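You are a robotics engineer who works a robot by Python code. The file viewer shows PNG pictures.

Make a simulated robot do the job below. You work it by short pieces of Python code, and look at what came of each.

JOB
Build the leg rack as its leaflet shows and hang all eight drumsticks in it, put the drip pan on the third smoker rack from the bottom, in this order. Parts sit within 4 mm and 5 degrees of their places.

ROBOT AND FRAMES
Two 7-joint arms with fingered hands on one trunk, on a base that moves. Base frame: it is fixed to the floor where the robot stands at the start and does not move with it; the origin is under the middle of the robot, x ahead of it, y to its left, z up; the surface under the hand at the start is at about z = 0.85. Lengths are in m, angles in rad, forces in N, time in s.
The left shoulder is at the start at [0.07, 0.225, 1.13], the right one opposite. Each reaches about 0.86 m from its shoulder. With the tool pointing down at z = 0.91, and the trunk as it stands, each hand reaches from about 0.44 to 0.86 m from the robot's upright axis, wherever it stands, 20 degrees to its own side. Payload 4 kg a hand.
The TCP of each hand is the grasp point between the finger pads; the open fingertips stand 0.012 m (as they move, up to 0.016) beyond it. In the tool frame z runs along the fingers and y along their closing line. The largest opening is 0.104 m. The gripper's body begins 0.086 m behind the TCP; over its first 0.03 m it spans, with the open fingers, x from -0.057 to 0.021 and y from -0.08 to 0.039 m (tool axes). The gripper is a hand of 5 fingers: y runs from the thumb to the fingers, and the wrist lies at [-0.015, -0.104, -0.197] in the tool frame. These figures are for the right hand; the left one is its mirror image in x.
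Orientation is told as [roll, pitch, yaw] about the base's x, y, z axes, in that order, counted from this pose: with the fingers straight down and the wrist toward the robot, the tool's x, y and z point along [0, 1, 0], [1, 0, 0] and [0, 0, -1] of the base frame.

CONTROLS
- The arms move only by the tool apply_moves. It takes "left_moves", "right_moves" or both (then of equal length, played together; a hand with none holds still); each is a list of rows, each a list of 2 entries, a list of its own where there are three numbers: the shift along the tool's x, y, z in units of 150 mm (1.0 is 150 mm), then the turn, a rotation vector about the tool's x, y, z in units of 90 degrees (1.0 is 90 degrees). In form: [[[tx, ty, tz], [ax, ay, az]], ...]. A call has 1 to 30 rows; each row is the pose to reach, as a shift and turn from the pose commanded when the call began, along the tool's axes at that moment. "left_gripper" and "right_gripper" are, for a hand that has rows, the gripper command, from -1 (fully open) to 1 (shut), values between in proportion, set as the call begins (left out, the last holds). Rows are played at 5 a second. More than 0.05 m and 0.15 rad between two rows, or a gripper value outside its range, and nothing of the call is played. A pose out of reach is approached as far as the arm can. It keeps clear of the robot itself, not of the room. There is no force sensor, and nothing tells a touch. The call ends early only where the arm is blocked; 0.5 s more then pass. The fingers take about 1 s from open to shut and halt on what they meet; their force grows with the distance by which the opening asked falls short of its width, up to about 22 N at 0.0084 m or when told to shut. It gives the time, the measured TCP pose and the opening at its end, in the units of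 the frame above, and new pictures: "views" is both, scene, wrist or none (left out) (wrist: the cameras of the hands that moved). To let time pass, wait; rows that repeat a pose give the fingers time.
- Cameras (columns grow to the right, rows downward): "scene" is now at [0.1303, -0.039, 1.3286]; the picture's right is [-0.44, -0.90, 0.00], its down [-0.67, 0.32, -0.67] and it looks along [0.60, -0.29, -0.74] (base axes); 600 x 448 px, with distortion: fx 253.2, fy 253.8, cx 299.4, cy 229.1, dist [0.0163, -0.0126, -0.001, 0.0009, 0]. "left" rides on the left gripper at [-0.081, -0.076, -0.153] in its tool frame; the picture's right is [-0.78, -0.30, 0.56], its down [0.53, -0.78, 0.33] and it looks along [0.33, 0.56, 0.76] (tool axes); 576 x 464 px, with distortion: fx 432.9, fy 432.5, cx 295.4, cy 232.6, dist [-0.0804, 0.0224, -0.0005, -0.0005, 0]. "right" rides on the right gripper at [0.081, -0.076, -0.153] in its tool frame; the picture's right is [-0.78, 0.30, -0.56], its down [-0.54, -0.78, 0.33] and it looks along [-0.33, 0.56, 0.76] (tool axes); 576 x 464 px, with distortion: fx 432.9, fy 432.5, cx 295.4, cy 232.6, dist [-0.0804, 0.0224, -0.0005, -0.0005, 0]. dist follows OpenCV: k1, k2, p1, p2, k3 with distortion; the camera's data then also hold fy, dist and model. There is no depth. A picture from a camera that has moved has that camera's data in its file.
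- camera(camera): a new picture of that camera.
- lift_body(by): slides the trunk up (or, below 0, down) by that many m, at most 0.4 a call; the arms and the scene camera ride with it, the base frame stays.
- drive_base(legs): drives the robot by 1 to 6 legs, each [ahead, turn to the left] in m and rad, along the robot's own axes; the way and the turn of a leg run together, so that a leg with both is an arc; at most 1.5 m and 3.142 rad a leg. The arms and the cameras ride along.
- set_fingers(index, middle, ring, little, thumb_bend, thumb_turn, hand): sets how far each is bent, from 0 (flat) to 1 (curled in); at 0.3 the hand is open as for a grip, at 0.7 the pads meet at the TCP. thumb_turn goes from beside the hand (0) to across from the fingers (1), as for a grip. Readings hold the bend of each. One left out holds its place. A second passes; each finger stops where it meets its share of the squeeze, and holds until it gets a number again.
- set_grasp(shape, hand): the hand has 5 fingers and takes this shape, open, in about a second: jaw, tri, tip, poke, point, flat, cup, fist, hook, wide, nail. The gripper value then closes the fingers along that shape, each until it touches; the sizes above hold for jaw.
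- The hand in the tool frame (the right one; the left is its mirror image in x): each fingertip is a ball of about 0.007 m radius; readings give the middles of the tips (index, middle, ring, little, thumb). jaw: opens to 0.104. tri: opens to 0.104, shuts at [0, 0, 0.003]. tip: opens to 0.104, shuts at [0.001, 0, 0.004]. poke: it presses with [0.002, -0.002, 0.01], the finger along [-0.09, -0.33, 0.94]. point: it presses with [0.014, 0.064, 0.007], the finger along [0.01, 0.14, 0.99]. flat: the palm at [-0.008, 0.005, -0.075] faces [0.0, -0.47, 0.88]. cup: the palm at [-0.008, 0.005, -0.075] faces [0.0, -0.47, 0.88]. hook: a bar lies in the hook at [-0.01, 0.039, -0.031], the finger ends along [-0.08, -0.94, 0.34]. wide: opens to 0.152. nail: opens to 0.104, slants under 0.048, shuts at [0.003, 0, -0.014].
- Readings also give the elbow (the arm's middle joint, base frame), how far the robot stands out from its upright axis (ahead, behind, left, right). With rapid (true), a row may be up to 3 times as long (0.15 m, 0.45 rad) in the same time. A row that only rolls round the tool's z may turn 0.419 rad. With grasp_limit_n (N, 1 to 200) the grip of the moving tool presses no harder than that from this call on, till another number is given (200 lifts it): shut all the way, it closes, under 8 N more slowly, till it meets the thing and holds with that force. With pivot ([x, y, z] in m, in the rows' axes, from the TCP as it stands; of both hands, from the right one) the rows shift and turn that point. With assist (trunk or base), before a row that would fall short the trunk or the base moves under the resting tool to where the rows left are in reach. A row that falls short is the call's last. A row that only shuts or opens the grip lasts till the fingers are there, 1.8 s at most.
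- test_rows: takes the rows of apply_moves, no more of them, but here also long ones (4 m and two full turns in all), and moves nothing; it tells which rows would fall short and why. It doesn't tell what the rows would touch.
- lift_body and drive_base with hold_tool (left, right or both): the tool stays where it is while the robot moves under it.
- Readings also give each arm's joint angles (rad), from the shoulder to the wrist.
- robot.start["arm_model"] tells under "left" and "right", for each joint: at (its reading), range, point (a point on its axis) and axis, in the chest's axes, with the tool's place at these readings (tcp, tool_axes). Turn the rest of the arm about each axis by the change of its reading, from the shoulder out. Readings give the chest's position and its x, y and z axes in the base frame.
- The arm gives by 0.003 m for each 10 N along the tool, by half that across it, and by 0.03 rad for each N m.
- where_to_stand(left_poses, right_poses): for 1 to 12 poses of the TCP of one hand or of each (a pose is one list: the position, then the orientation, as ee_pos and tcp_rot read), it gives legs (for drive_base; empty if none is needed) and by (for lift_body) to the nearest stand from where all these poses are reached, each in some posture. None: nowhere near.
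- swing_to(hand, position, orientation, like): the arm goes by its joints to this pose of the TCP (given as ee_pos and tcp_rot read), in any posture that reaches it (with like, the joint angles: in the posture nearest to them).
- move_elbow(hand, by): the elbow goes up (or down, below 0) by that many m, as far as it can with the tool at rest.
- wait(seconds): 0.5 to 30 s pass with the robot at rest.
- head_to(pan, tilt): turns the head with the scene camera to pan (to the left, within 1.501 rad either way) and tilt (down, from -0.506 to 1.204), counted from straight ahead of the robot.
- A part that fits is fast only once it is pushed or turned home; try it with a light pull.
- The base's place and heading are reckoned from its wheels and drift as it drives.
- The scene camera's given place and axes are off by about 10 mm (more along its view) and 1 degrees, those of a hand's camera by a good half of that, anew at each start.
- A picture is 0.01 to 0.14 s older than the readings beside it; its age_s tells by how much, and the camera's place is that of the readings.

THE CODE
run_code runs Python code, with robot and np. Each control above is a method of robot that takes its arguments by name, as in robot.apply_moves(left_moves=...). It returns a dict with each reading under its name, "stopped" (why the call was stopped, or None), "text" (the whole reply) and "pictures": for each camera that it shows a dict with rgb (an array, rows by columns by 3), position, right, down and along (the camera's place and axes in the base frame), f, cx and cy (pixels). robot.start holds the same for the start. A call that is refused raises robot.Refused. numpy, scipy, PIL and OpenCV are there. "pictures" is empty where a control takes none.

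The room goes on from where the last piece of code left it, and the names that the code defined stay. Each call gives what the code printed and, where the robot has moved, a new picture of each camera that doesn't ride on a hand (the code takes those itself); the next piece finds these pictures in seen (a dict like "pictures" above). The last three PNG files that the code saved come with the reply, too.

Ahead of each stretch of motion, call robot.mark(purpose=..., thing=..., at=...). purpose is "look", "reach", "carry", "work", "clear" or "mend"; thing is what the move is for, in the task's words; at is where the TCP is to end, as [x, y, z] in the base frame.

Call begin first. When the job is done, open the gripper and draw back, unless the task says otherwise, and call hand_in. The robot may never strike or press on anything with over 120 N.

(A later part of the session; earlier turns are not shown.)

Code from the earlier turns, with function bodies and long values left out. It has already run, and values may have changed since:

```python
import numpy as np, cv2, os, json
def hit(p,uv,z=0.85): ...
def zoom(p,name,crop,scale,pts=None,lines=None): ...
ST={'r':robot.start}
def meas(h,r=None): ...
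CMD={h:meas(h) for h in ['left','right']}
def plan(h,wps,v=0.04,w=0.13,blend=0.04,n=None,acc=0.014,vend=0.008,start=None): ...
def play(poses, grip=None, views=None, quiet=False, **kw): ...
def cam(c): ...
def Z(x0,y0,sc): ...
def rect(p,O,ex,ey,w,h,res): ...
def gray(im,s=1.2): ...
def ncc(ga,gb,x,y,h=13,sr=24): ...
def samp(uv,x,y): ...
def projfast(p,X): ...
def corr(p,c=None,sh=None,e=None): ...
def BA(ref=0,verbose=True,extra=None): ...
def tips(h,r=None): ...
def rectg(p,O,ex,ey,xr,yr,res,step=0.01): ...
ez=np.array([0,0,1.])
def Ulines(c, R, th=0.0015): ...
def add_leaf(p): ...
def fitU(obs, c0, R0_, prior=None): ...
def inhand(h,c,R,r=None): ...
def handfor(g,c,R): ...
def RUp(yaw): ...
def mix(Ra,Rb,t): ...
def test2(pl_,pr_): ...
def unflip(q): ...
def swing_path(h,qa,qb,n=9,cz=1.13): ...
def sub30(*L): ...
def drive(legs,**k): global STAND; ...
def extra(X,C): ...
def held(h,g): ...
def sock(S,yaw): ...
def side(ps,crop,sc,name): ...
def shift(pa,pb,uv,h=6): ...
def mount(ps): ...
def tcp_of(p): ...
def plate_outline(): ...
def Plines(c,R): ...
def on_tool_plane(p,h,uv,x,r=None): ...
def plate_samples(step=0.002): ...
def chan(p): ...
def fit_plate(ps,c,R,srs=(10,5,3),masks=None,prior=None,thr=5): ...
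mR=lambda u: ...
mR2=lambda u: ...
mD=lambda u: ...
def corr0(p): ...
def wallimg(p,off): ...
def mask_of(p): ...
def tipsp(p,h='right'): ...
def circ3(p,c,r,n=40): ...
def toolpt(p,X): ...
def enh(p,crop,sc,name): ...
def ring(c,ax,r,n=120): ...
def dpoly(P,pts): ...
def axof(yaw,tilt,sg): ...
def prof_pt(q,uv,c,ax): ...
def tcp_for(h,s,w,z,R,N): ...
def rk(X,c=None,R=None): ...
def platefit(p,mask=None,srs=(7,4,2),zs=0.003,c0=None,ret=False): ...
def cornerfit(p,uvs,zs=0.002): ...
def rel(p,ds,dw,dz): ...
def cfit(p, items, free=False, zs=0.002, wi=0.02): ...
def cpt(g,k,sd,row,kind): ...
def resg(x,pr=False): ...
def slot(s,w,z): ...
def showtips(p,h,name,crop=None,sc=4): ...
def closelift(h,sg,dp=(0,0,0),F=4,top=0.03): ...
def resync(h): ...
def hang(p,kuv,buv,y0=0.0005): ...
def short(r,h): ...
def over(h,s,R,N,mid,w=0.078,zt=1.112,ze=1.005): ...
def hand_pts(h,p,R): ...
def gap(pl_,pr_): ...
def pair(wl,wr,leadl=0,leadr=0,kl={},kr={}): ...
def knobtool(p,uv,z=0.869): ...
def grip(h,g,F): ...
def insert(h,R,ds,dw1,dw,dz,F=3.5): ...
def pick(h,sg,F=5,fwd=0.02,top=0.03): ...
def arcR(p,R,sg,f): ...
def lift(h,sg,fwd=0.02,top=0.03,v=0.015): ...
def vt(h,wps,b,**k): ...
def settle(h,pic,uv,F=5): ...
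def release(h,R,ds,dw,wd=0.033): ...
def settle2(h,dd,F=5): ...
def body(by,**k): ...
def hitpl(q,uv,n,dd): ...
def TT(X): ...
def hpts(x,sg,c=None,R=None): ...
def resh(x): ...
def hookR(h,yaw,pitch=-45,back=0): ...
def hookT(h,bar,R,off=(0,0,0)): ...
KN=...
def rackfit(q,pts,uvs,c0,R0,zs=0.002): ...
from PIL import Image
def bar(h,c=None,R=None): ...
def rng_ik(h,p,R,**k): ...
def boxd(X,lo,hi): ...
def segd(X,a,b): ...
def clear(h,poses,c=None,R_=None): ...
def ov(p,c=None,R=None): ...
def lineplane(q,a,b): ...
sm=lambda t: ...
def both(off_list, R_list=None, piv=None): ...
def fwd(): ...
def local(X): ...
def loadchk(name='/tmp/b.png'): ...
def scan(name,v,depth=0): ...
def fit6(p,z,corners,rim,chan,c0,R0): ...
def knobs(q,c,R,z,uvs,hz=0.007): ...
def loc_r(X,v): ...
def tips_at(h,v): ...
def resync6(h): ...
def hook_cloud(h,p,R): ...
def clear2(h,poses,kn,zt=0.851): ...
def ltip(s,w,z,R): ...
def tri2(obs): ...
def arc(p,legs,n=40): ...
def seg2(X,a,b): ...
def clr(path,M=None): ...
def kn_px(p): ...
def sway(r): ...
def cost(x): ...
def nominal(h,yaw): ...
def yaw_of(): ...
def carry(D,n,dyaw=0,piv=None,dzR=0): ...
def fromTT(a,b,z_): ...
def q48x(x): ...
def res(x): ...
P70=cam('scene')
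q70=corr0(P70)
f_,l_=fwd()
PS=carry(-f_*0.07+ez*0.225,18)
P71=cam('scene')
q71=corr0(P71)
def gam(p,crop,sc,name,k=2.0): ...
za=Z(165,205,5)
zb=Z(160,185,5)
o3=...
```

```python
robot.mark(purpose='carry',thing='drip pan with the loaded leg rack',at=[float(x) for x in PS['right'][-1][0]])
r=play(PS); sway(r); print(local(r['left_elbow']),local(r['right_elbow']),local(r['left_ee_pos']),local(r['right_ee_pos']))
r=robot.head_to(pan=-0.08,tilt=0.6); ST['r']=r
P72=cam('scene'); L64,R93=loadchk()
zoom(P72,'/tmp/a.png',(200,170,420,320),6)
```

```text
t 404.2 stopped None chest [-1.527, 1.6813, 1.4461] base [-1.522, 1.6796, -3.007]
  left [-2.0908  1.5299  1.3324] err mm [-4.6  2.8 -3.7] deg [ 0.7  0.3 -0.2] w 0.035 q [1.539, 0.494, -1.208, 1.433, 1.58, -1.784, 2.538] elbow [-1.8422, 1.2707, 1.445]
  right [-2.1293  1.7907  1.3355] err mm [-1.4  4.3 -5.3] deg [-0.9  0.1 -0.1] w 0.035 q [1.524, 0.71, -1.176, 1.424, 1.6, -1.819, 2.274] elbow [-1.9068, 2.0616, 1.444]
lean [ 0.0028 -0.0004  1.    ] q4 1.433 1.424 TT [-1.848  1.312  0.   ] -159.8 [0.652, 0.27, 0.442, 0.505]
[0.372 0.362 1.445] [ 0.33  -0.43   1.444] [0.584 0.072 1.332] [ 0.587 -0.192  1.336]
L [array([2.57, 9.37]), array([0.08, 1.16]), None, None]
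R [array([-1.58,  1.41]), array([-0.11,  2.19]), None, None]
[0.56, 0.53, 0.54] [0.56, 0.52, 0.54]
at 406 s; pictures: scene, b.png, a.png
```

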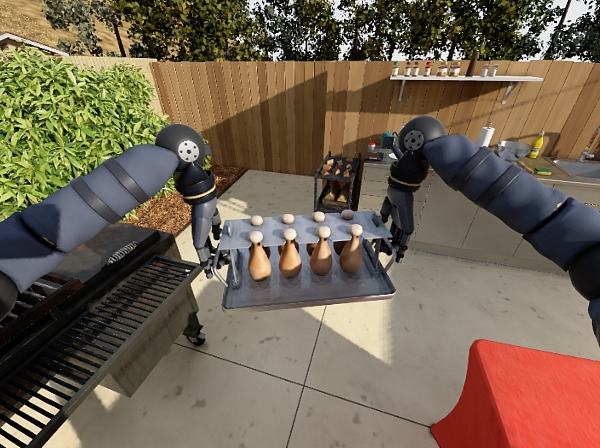

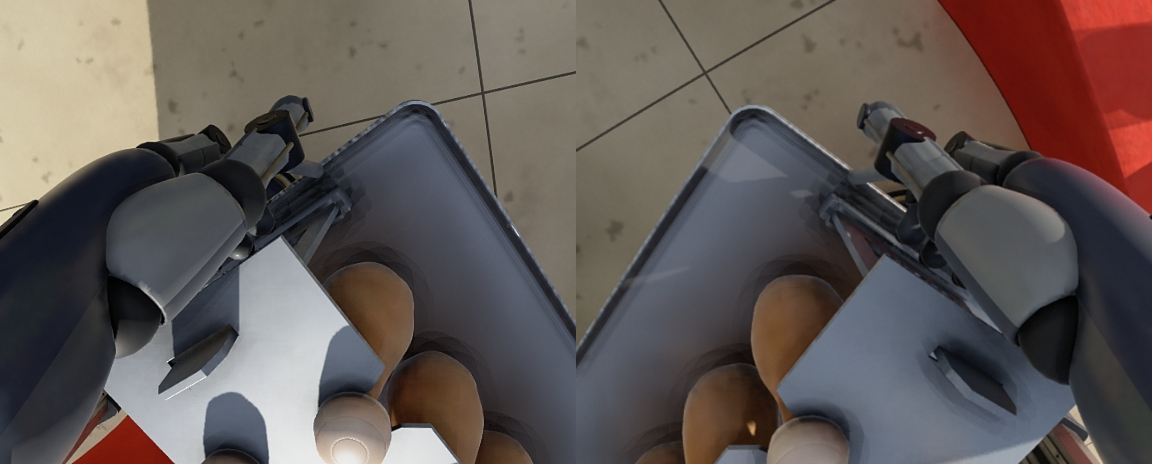

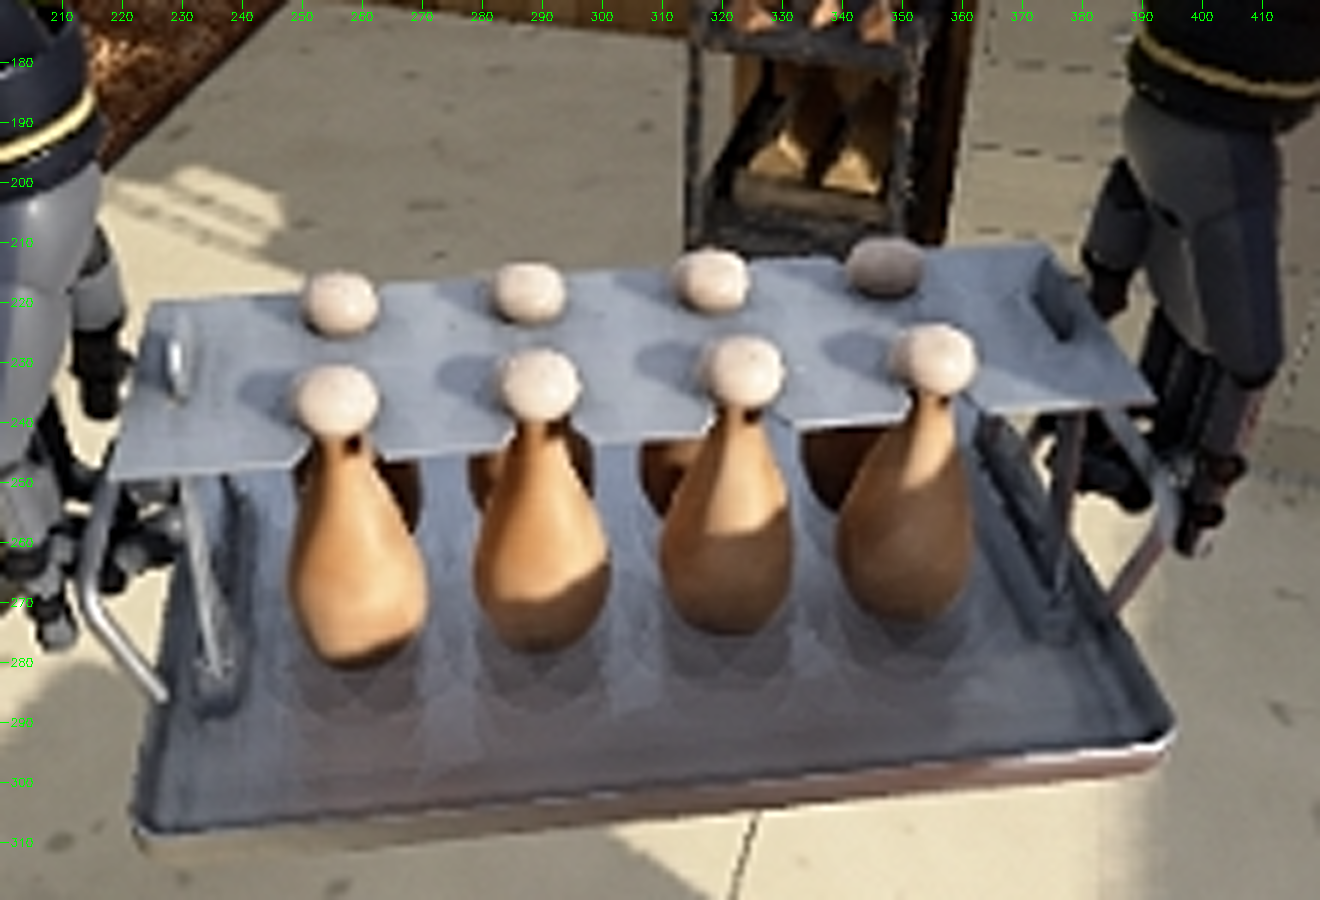

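```python
t0=ST['r']['time_s']
robot.mark(purpose='carry',thing='drip pan to the third smoker rack',at=[float(x) for x in fromTT(-2.2,0.53,1.335)])
r=drive([[0.272,1.187]]); print(r['time_s']-t0,r.get('cut short')); sway(r)
L65,R94=loadchk()
P73=cam('scene'); gam(P73,(60,130,480,400),3,'/tmp/a.png',1.4)
```

```text
t 420.7 stopped None chest [-1.7089, 1.5063, 1.4471] base [-1.7082, 1.5161, -1.84]
  left [-1.7926  0.9273  1.3357] err mm [ -3.  -10.1  -0.4] deg [0.3 0.8 0.1] w 0.035 q [1.545, 0.492, -1.204, 1.429, 1.581, -1.791, 2.538] elbow [-1.4545, 1.0619, 1.4476]
  right [-2.0468  0.9923  1.3366] err mm [-2.4 -8.7 -4.2] deg [-0.2 -0.6  0. ] w 0.0355 q [1.529, 0.707, -1.175, 1.419, 1.6, -1.829, 2.274] elbow [-2.2115, 1.305, 1.4436]
[]
14.599999999999966 None
lean [0.0052 0.0021 1.    ] q4 1.429 1.419 TT [-1.995  1.112  0.   ] -93.0 [0.655, 0.27, 0.445, 0.5]
L [None, None, None, array([  6.61, -12.85])]
R [array([-2.62,  7.6 ]), array([-3.14,  4.5 ]), None, None]
[0.56, 0.53, 0.54] [0.57, 0.52, 0.55]
at 421 s; pictures: scene, b.png, a.png
```

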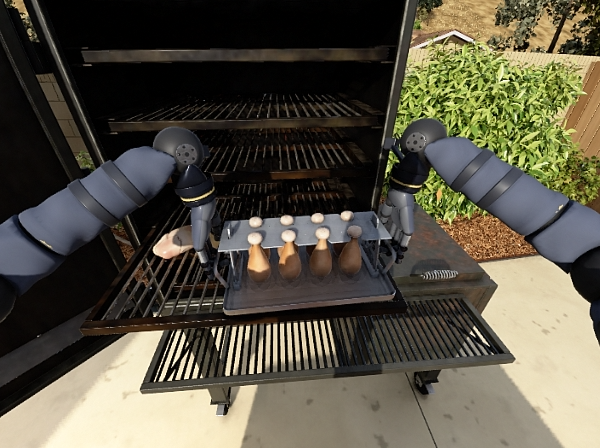

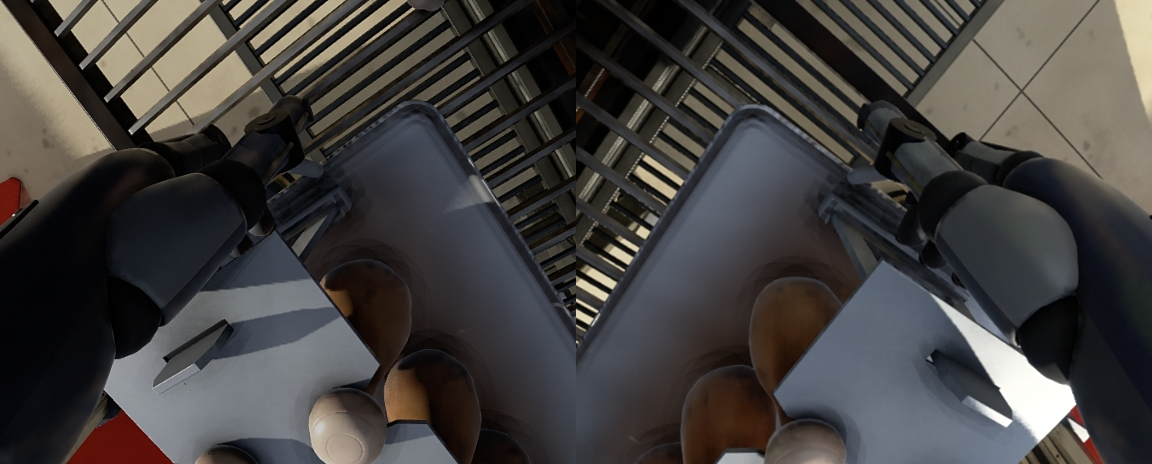

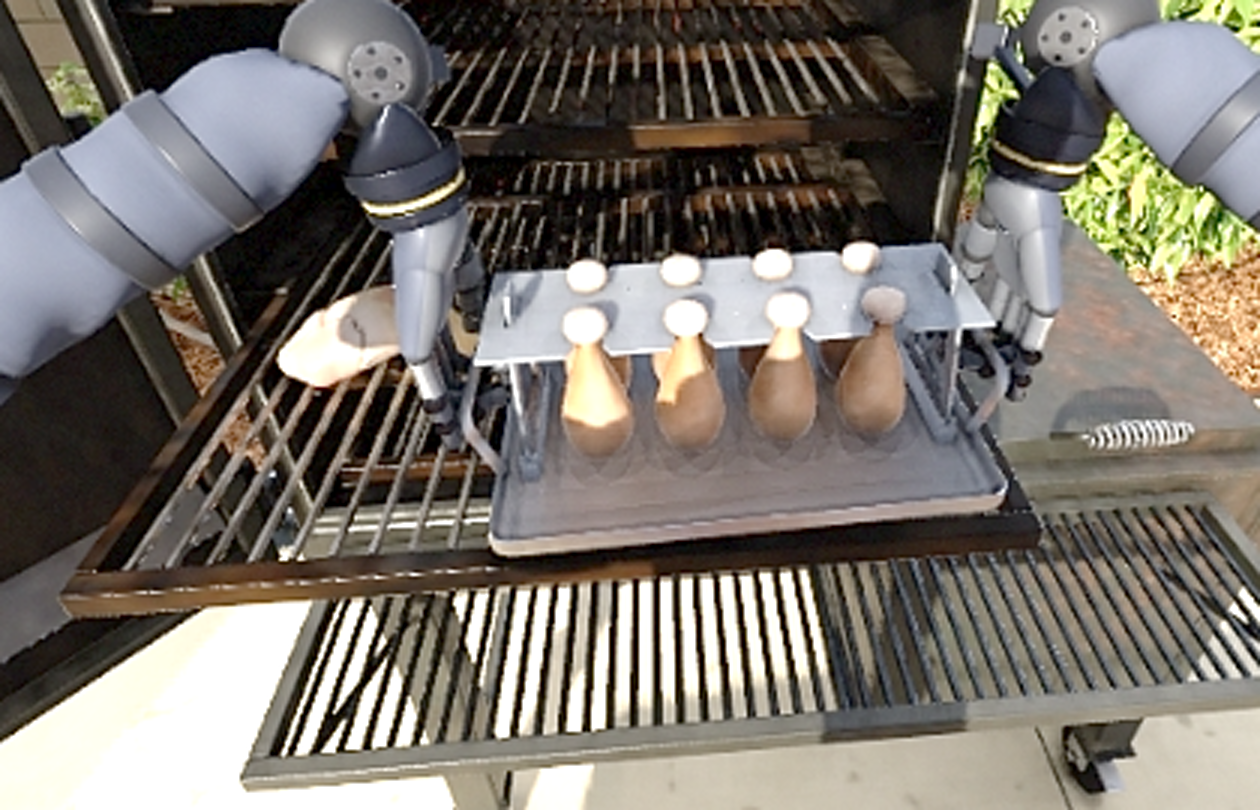

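```python
P74=cam('scene'); L66=cam('left'); R95=cam('right')
gam(P74,(70,270,420,345),3.7,'/tmp/a.png',2.0)
gam(L66,(0,0,480,200),2.7,'/tmp/b.png',1.8)
gam(R95,(100,0,576,200),2.7,'/tmp/c.png',2.2)
```

```text
at 422 s; pictures: a.png, b.png, c.png
```

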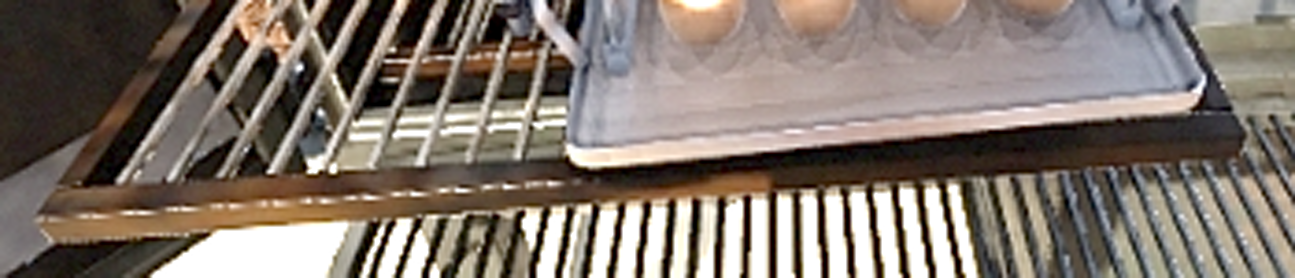

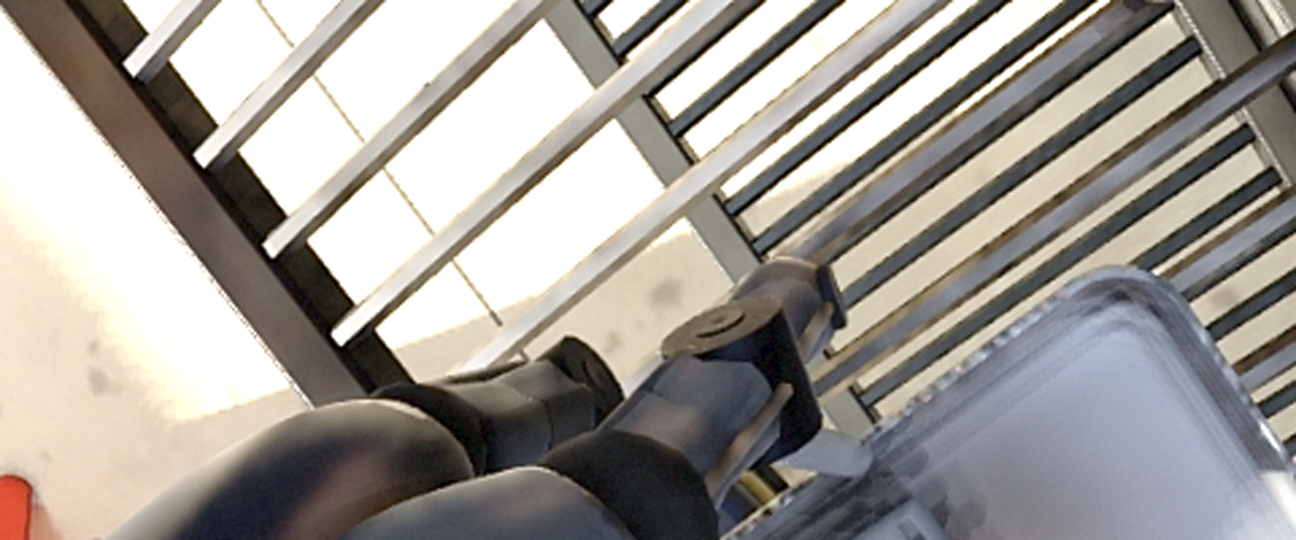

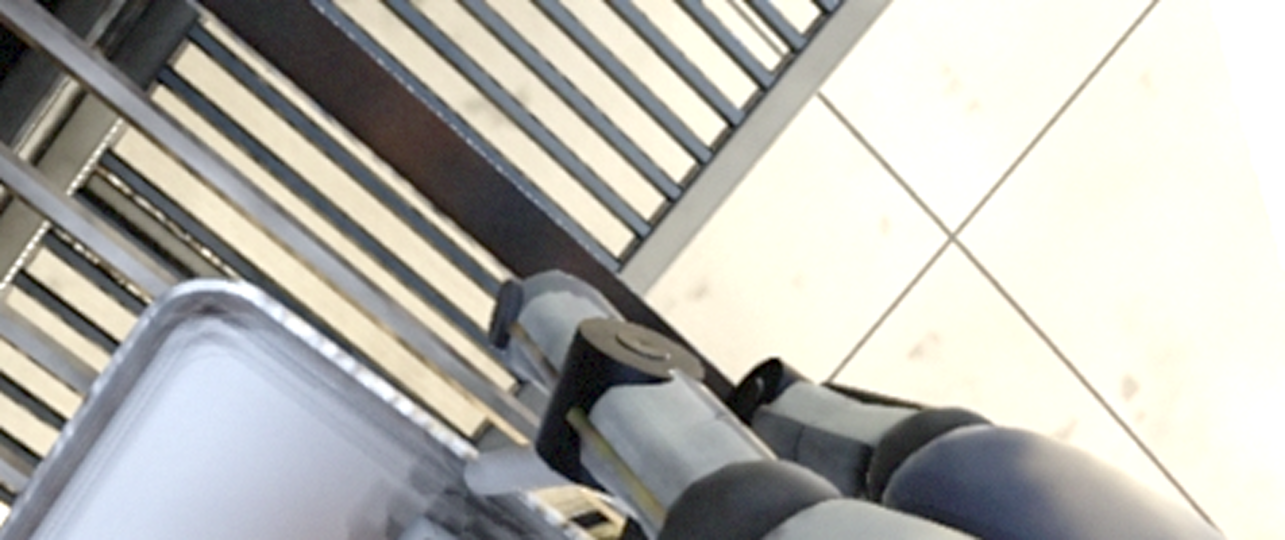

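```python
qS,qL,qR=corr0(P74),corr0(L66),corr0(R95)
zs=Z(70,270,3.7); zl=Z(0,0,2.7); zr=Z(100,0,2.7)
f_,l_=fwd(); b=ST['r']['robot x, y, heading']; B0=np.array([b[0],b[1],0])
for nm,a,b_ in (('outer',(zl(2,8),zl(310,403)),(zs(38,217),zs(760,176))),('outer2',(zl(2,8),zl(310,403)),(zs(38,217),zs(560,187))),('inner',(zl(125,65),zl(332,333)),(zs(57,187),zs(560,163)))):
    n1,d1=lineplane(qL,*a); n2,d2=lineplane(qS,*b_)
    print(nm,[local(np.linalg.solve(np.array([n1,n2,l_]),[d1,d2,l_@B0+y])) for y in (0.15,0.25)])
for zt in (1.215,1.22,1.225):
    print(zt,'scene corners',[local(hit(qS,zs(*u),zt)) for u in ((38,217),(1241,124))],'bars scene',[local(hit(qS,zs(*u),zt))[:2] for u in ((321,174),(371,171),(420,168),(469,165),(519,162))])
    print('   bars L',[local(hit(qL,zl(*u),zt))[:2] for u in ((128,70),(199,160),(267,249),(336,338))],'bone',local(hit(qL,zl(1150,0),zt+0.01)),'right frame',[local(hit(qR,zr(*u),zt))[:2] for u in ((205,3),(515,275),(320,3),(620,275))])
print(local(meas('left')[0]),local(meas('right')[0]))
print('pan corners',[local(hit(qS,zs(*u),1.266+0.017)) for u in ((566,148),(1206,86))])
```

```text
outer [array([0.497, 0.15 , 1.214]), array([0.499, 0.25 , 1.215])]
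outer2 [array([0.497, 0.15 , 1.214]), array([0.499, 0.25 , 1.215])]
inner [array([0.514, 0.15 , 1.213]), array([0.517, 0.25 , 1.215])]
1.215 scene corners [array([0.504, 0.412, 1.215]), array([ 0.5  , -0.273,  1.215])] bars scene [array([0.518, 0.266]), array([0.518, 0.238]), array([0.517, 0.21 ]), array([0.516, 0.182]), array([0.515, 0.154])]
   bars L [array([0.517, 0.29 ]), array([0.517, 0.262]), array([0.517, 0.235]), array([0.516, 0.207])] bone [0.718 0.145 1.225] right frame [array([ 0.722, -0.266]), array([ 0.634, -0.264]), array([ 0.704, -0.281]), array([ 0.615, -0.279])]
1.22 scene corners [array([0.5  , 0.407, 1.22 ]), array([ 0.496, -0.27 ,  1.22 ])] bars scene [array([0.514, 0.263]), array([0.513, 0.235]), array([0.513, 0.208]), array([0.512, 0.18 ]), array([0.511, 0.152])]
   bars L [array([0.52 , 0.287]), array([0.52, 0.26]), array([0.519, 0.233]), array([0.519, 0.205])] bone [0.717 0.145 1.23 ] right frame [array([ 0.721, -0.265]), array([ 0.635, -0.263]), array([ 0.703, -0.281]), array([ 0.616, -0.279])]
1.225 scene corners [array([0.496, 0.402, 1.225]), array([ 0.492, -0.268,  1.225])] bars scene [array([0.51, 0.26]), array([0.509, 0.232]), array([0.509, 0.205]), array([0.508, 0.178]), array([0.507, 0.15 ])]
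   bars L [array([0.523, 0.284]), array([0.523, 0.257]), array([0.522, 0.231]), array([0.522, 0.204])] bone [0.716 0.145 1.235] right frame [array([ 0.72 , -0.265]), array([ 0.636, -0.263]), array([ 0.702, -0.28 ]), array([ 0.617, -0.278])]
[0.59  0.075 1.336] [ 0.595 -0.187  1.337]
pan corners [array([0.466, 0.107, 1.283]), array([ 0.472, -0.226,  1.283])]
at 422 s; pictures: none, as the robot has not moved
```

```python
for h in ('left','right'): resync6(h)
tL,tR=tcp_of(L66)[0],tcp_of(R95)[0]; print(local(tL),local(tR))
mid=local((tL+tR)/2); cx=mid[0]-0.011
dzL=1.284-tL[2]; dzR=1.284-tR[2]; print(dzL,dzR)
Dxy=f_*(0.640-cx)+l_*(-0.068-mid[1])
n=11; t=np.arange(1,n+1)/n; Zt=-dzL-0.009
zz=list(-(Zt*sm(t)+0.003*n*(t**3-t**2)))+[-Zt-0.003*k for k in range(1,8)]
base_=carry(Dxy,n,dyaw=-0.7,dzR=dzR-dzL)
PS={h:[(base_[h][min(i,n-1)][0]+ez*z_,base_[h][min(i,n-1)][1]) for i,z_ in enumerate(zz)] for h in base_}
print(Dxy,np.round(np.diff(zz)*1000,1)); test2(PS['left'],PS['right'])
```

```text
left resync dp [-2.8 -5.6 -0. ] dR [-0.05  0.79  0.02]
right resync dp [-3.1 -4.   0.8] dR [-0.54 -0.73  0.05]
[0.587 0.071 1.334] [ 0.591 -0.192  1.336]
-0.04962958607151635 -0.05175231711895423
[-0.0242 -0.0576  0.    ] [-2.  -3.  -3.8 -4.4 -4.8 -4.9 -4.9 -4.6 -4.1 -3.4 -3.  -3.  -3.  -3.  -3.  -3.  -3. ]
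18 ['every row is in reach']
at 422 s; pictures: scene
```

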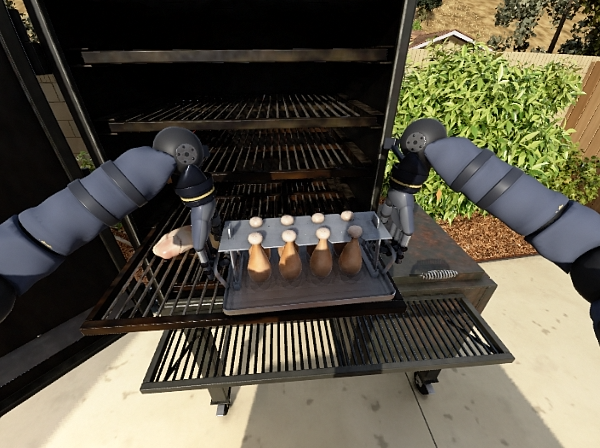

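```python
robot.mark(purpose='carry',thing='drip pan onto the third smoker rack',at=[float(x) for x in PS['right'][-1][0]])
r=play(PS); sway(r)
for h in ('left','right'): print(r[h+'_bend'],r[h+'_fingertips'][:3])
P75=cam('scene'); L67=cam('left'); R96=cam('right')
gam(P75,(140,180,420,345),4.5,'/tmp/a.png',1.4)
gam(L67,(0,0,576,464),2,'/tmp/b.png',1.5); gam(R96,(0,0,576,464),2,'/tmp/c.png',1.5)
```

```text
t 427.2 stopped None chest [-1.7116, 1.514, 1.4471] base [-1.7082, 1.5161, -1.84]
  left [-1.8185  0.8763  1.2762] err mm [-1.4  3.7  2.5] deg [ 0.1  0.2 -0. ] w 0.0361 q [1.482, 0.351, -1.251, 1.107, 1.47, -1.693, 2.32] elbow [-1.5043, 1.0563, 1.4258]
  right [-2.0707  0.9431  1.2758] err mm [ 0.6  2.3 -1.2] deg [ 0.   0.  -0.2] w 0.0357 q [1.466, 0.576, -1.218, 1.122, 1.482, -1.728, 2.091] elbow [-2.18, 1.2738, 1.4249]
lean [ 0.0002 -0.      1.    ] q4 1.107 1.122 TT [-1.995  1.112  0.   ] -93.0 [0.708, 0.27, 0.399, 0.465]
[0.59, 0.53, 0.58, 0.14, 0.77, 0.14] [[-0.0076, 0.0333, -0.0161], [0.0111, 0.0367, -0.0101], [0.0276, 0.031, -0.016]]
[0.6, 0.52, 0.58, 0.15, 0.33, 0.14] [[0.0081, 0.0329, -0.016], [-0.0108, 0.0369, -0.0119], [-0.0276, 0.0321, -0.0162]]
at 427 s; pictures: scene, a.png, b.png, c.png
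```

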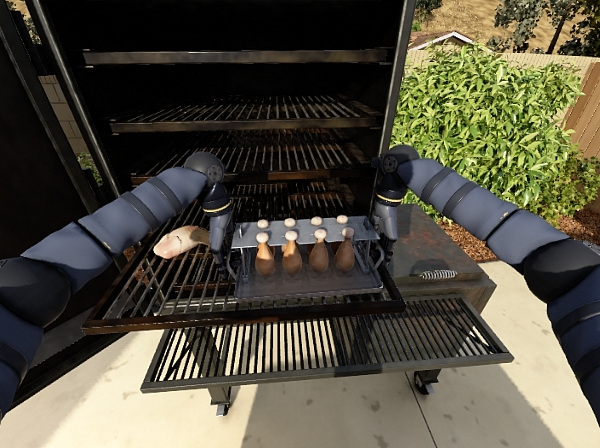

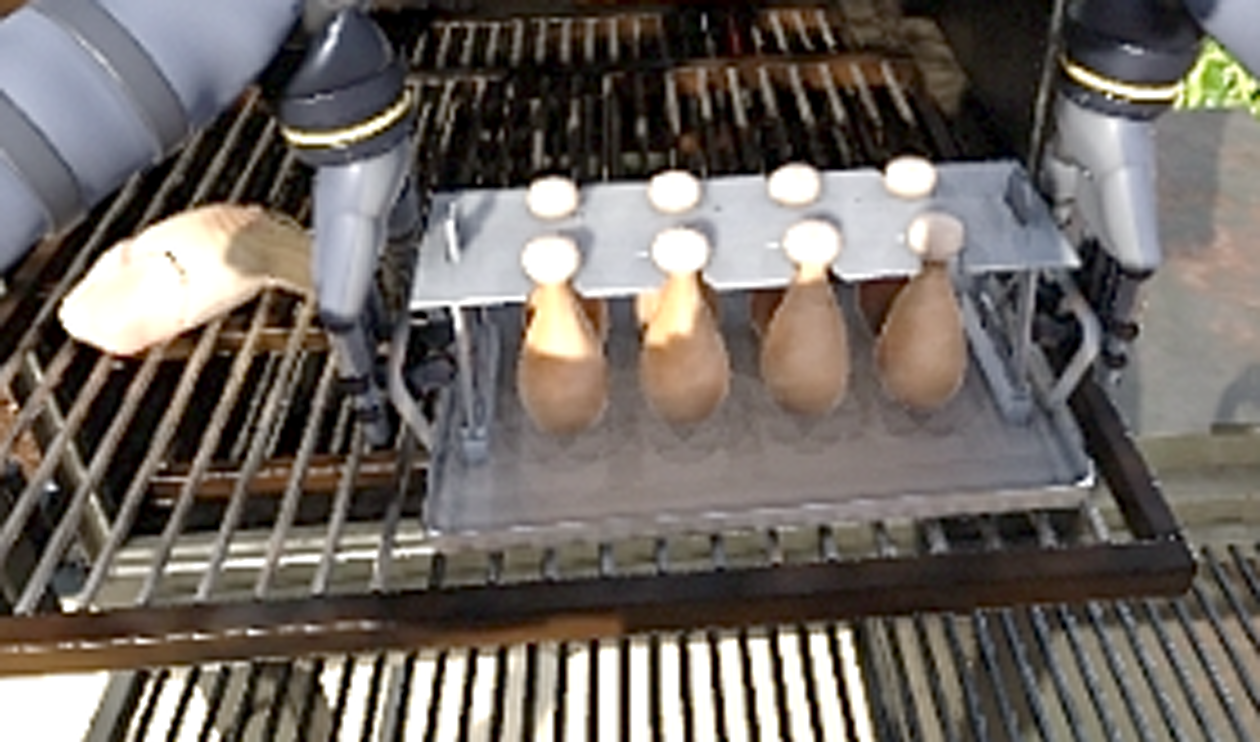

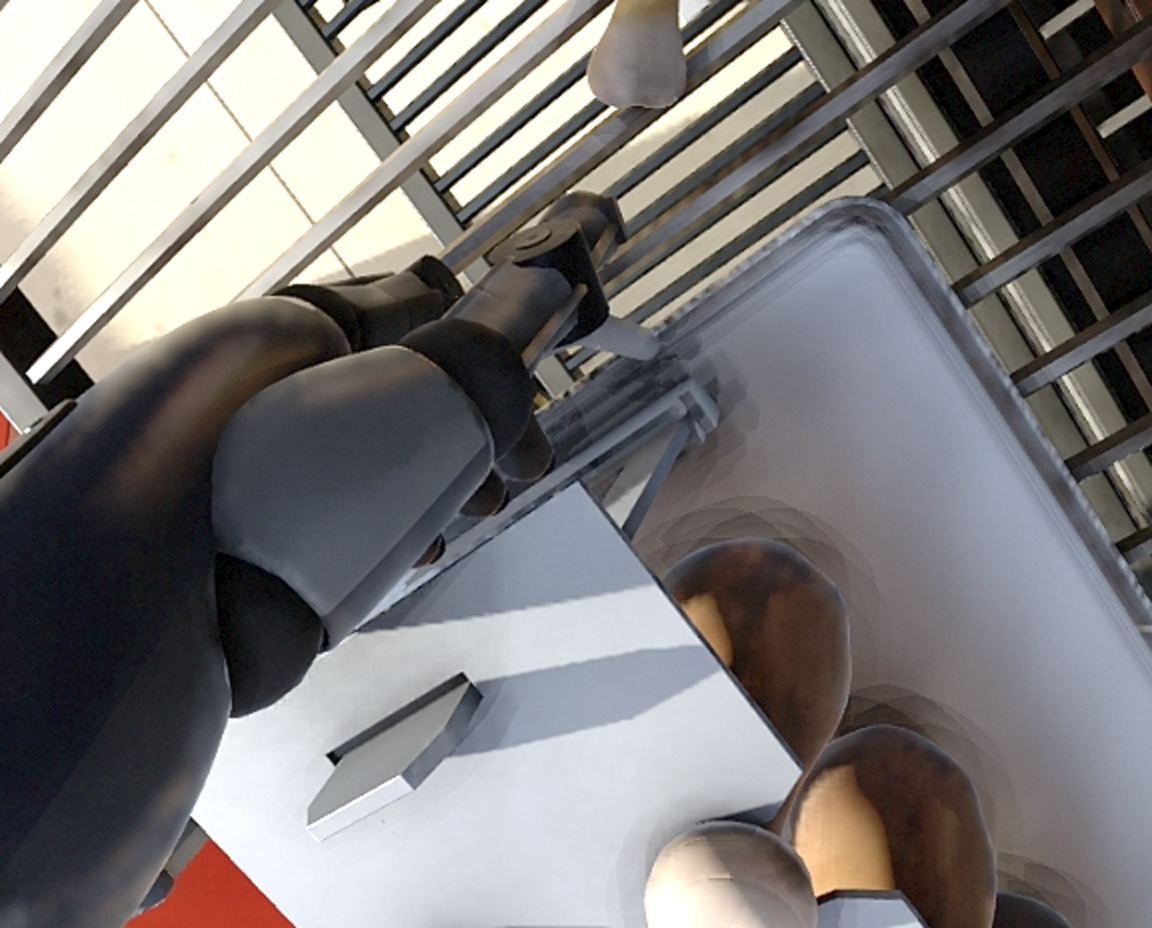

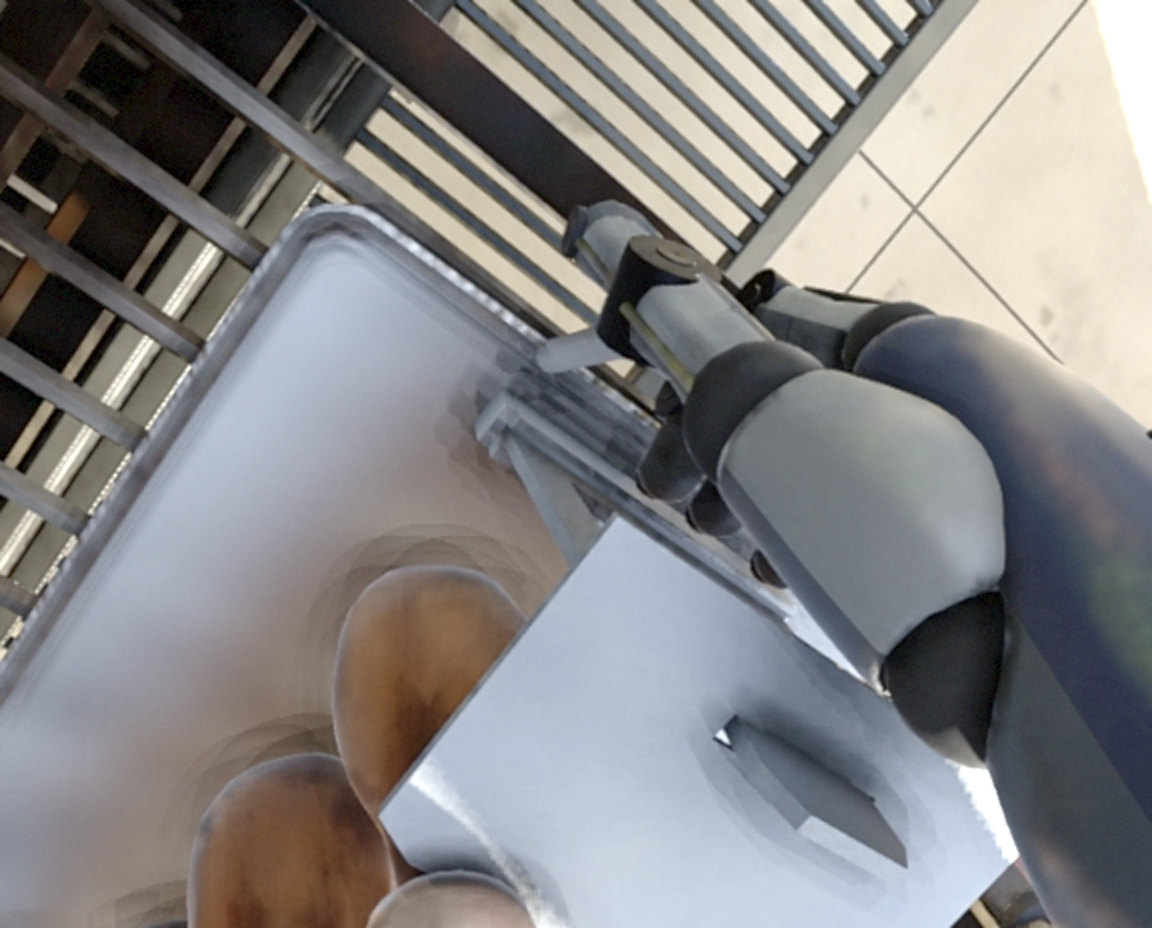

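```python
z2=Z(0,0,2)
tgt=B0+f_*0.64-l_*0.068+ez*(1.215+0.112); R0_=np.array([-l_,f_,ez]).T
uvL=[z2(*u) for u in ((578,484),(800,773),(962,891+2),(463,673),(483,695),(326,757))]
ptsL2=np.array([[-0.165,0.05,0],[-0.11,0.05,0],[-0.1502,0.016,0],[-0.1458,0.016,0],[-0.1502,-0.016,0]])
uvL=[z2(*u) for u in ((578,484),(800,773),(463,673),(483,695),(326,757))]
ptsR2=np.array([[0.165,0.05,0],[0.11,0.05,0],[0.1502,0.016,0],[0.1458,0.016,0],[0.1502,-0.016,0]])
uvR=[z2(*u) for u in ((617,517),(381,817),(735,715),(712,738),(876,798))]
cL,RL_=rackfit(corr0(L67),ptsL2,uvL,tgt,R0_,zs=0.01); cR,RR_=rackfit(corr0(R96),ptsR2,uvR,tgt,R0_,zs=0.01)
eL=cL-RL_[:,0]*0.14; eR=cR+RR_[:,0]*0.14; print(local(eL),local(eR))
PC=(eL+eR)/2; ux=eR-eL; ux[2]=0; ux/=np.linalg.norm(ux); RK=np.array([ux,np.cross(ez,ux),ez]).T; eS=RK[:,1]; nS=-RK[:,0]; YAW=np.degrees(np.arctan2(eS[1],eS[0])); print(PC,YAW,local(PC))
E={}
for h,p in (('left',L67),('right',R96)):
    print(h,[rk(t) for t in tipsp(p,h)]); E[h]=tcp_of(p)[0]-CMD[h][0]
print('bone',rk(hit(corr0(L67),z2(637,75),1.226)))
PS={}
for h in ('left','right'):
    sg=1 if h=='right' else -1; p0,R=CMD[h]
    a=[(rel(p0,sg*x,y,z_),R) for x,y,z_ in ((0.001,0,-0.0045),(0.008,0,-0.007),(0.021,0,-0.007),(0.035,-0.002,-0.005))]
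    PS[h]=a+plan(h,[(rel(p0,sg*0.05,-0.008,0.004),R),(rel(p0,sg*0.052,-0.05,0.095),R)],start=a[-1],v=0.03,blend=0.012)
    print(h); print(clear2(h,[(p+E[h],R) for p,R in PS[h]],KN,zt=1.215).T)
test2(PS['left'],PS['right'])
```

```text
shift [3.2 1.6 4.7] yaw -0.14 rms 0.33
shift [2.5 3.2 5. ] yaw 0.62 rms 0.59
[0.638 0.075 1.332] [ 0.638 -0.206  1.332]
[-1.9414  0.9188  1.3318] -105.47216119344614 [ 0.638 -0.066  1.332]
left [array([-166.2,   15.5,  -69.8]), array([-164.2,   -3.2,  -76.5]), array([-164.2,  -19.7,  -68.3]), array([-197. ,  -43.2,  -87.4]), array([-195.8,   57.1,  -62.4])]
right [array([167. ,  18.3, -69.4]), array([167.1,  -0.6, -75.1]), array([166.9, -17.4, -68.7]), array([198.9, -41.1, -86.4]), array([195.1,  60.5, -63. ])]
bone [-219.2   81.9 -105.8]
left
[[  0   5  14  26  42  55  44  41  43  46]
 [  4  10  10  15  20  20  34  50  64  72]
 [ 36  43  56  70  81  85  93  95  96  98]
 [ 19  17  17  19  27  51  75  95 109 119]]
right
[[  1   5  15  27  43  57  46  43  45  48]
 [  6  11  11  16  21  22  35  51  64  73]
 [ 39  46  59  73  84  87  95  97  98 100]
 [ 19  17  17  19  27  51  75  95 109 119]]
10 ['every row is in reach']
at 427 s; pictures: scene
```

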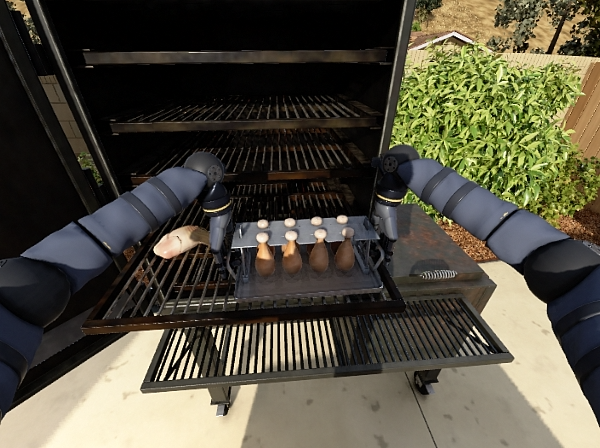

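```python
PS={}
for h in ('left','right'):
    sg=1 if h=='right' else -1; p0,R=CMD[h]
    a=[(rel(p0,sg*x,y,z_),R) for x,y,z_ in ((0.005,0,-0.002),(0.017,0,-0.0035),(0.032,-0.001,-0.003))]
    PS[h]=a+plan(h,[(rel(p0,sg*0.05,-0.006,0.006),R),(rel(p0,sg*0.05,-0.035,0.11),R)],start=a[-1],v=0.03,blend=0.012)
    print(h); print(clear2(h,[(p+E[h],R) for p,R in PS[h]],KN,zt=1.219).T)
test2(PS['left'],PS['right'])
robot.mark(purpose='clear',thing='drip pan handles',at=[float(x) for x in PS['right'][-1][0]])
r=play(PS)
P76=cam('scene'); L68=cam('left'); R97=cam('right')
gam(P76,(215,200,405,315),7,'/tmp/a.png',1.2)
zoom(corr0(L68),'/tmp/b.png',(0,0,576,464),2,lines=Plines(PC,RK)); zoom(corr0(R97),'/tmp/c.png',(0,0,576,464),2,lines=Plines(PC,RK))
```

```text
left
[[  5  14  25  42  53  41  41  47  52]
 [  8   6  12  19  21  40  60  75  84]
 [ 40  52  67  81  86  94  93  95  97]
 [ 18  16  17  25  51  79 102 119 130]]
right
[[  5  15  26  43  54  42  42  48  54]
 [  8   6  13  20  23  41  60  76  85]
 [ 43  55  70  84  89  97  95  97  99]
 [ 18  16  17  25  52  79 102 119 130]]
9 ['every row is in reach']
t 429.5 stopped None chest [-1.7111, 1.5123, 1.4441] base [-1.7082, 1.5161, -1.84]
  left [-1.7612  0.8964  1.3863] err mm [-1.7  3.4  2.6] deg [0.  0.2 0.1] w 0.0361 q [1.71, 0.503, -1.304, 1.232, 1.684, -1.826, 2.361] elbow [-1.4549, 1.0636, 1.4909]
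  right [-2.1102  0.9904  1.3856] err mm [-0.   2.5 -1.4] deg [ 0.   0.  -0.2] w 0.0357 q [1.712, 0.705, -1.3, 1.175, 1.66, -1.88, 2.084] elbow [-2.2073, 1.311, 1.4882]
at 430 s; pictures: scene, a.png, b.png, c.png
```

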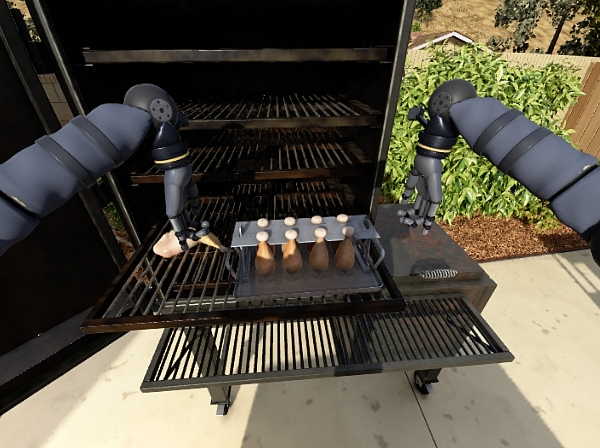

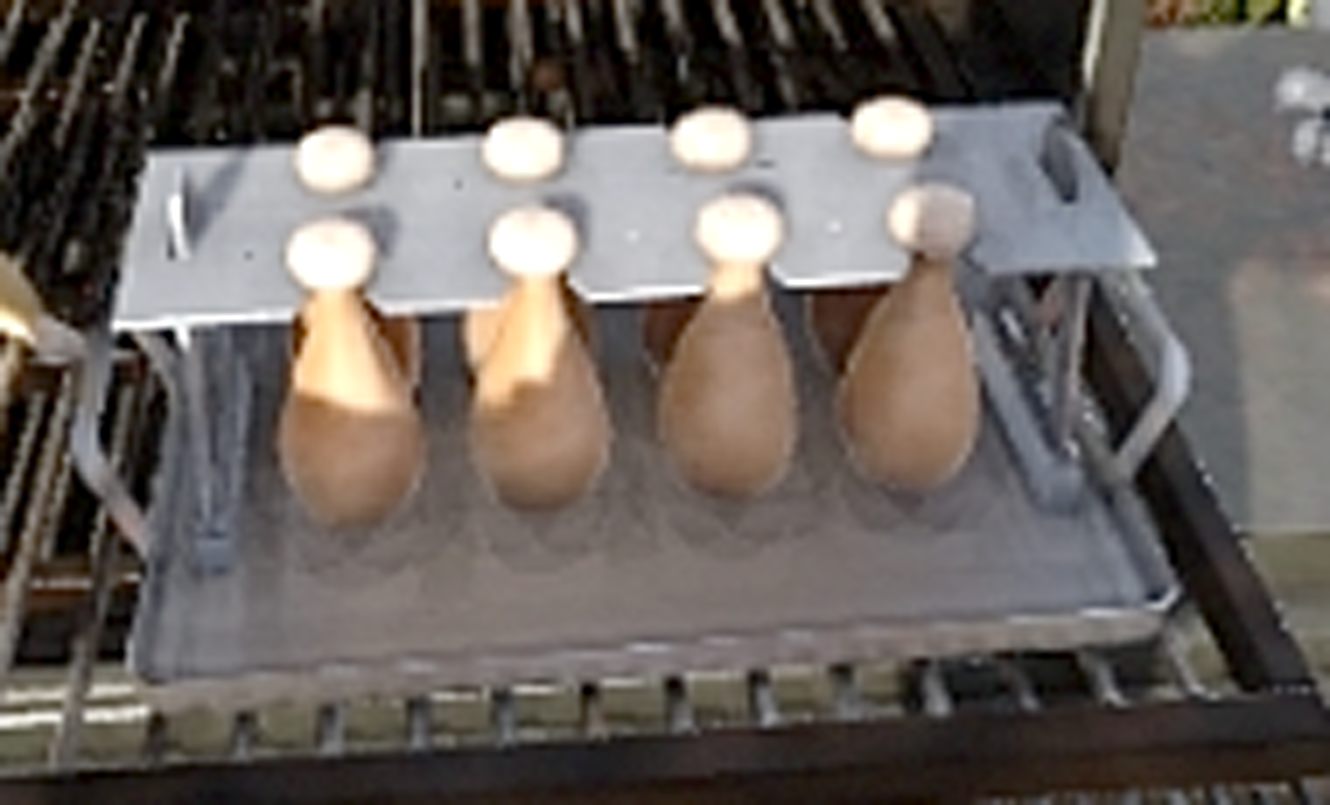

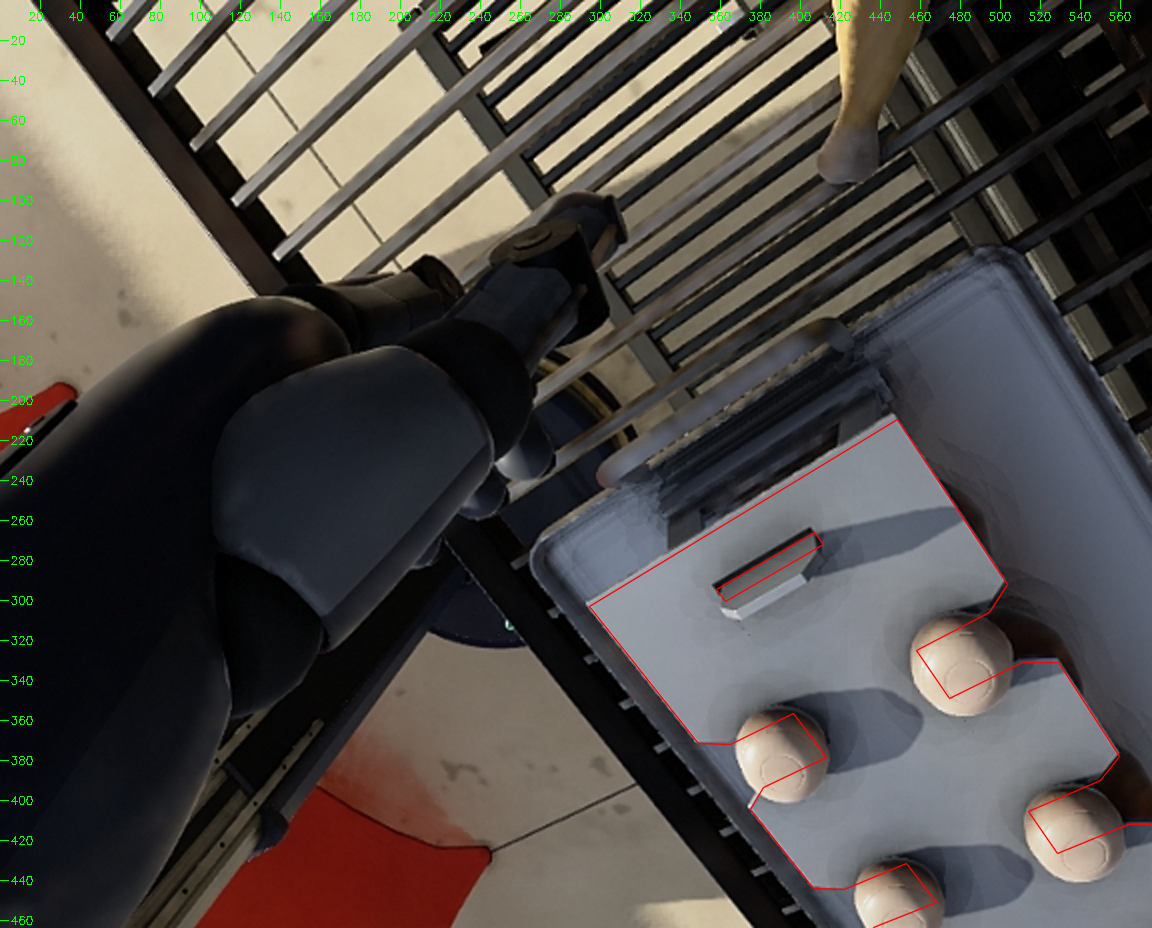

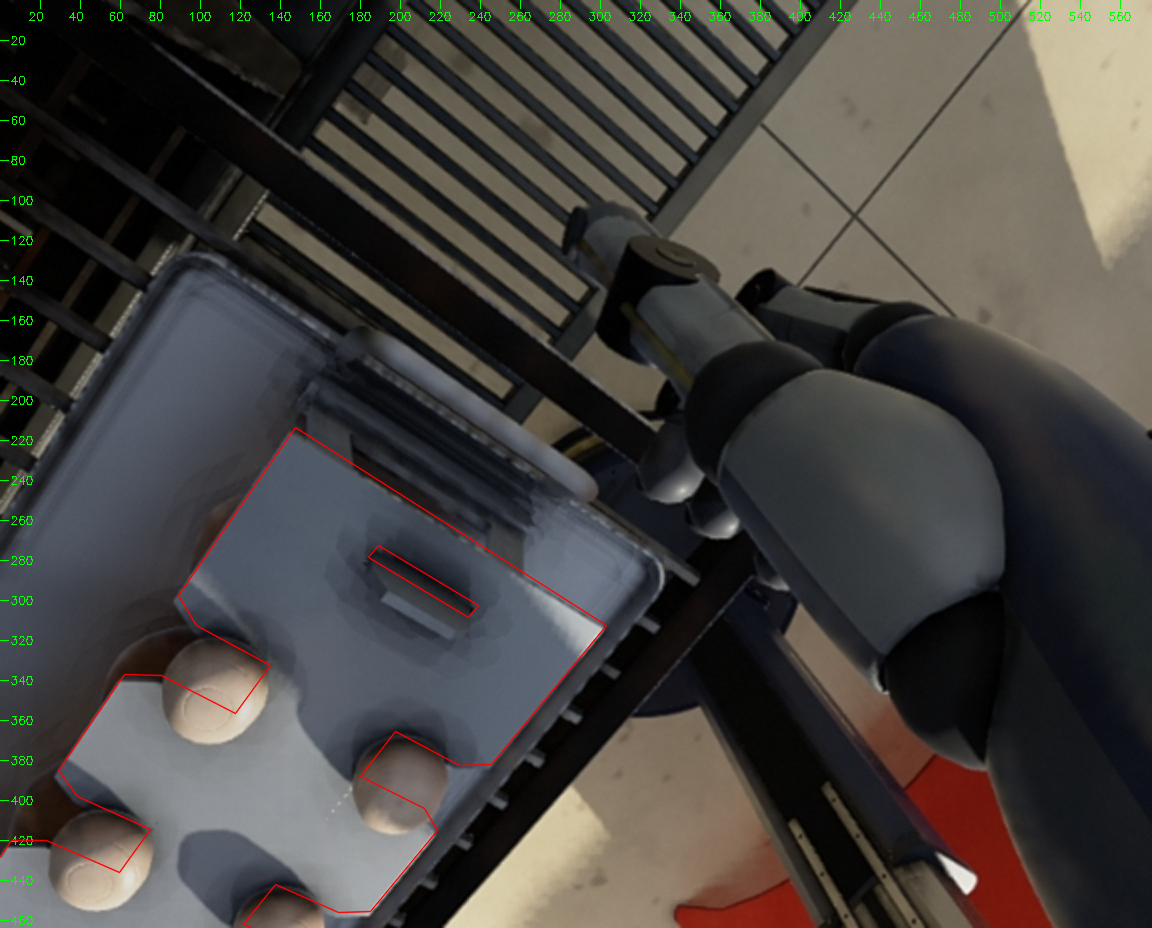

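```python
gam(L68,(285,200,576,464),4,'/tmp/a.png',1.3); gam(R97,(0,200,315,464),4,'/tmp/b.png',1.7)
```

```text
at 430 s; pictures: a.png, b.png
```

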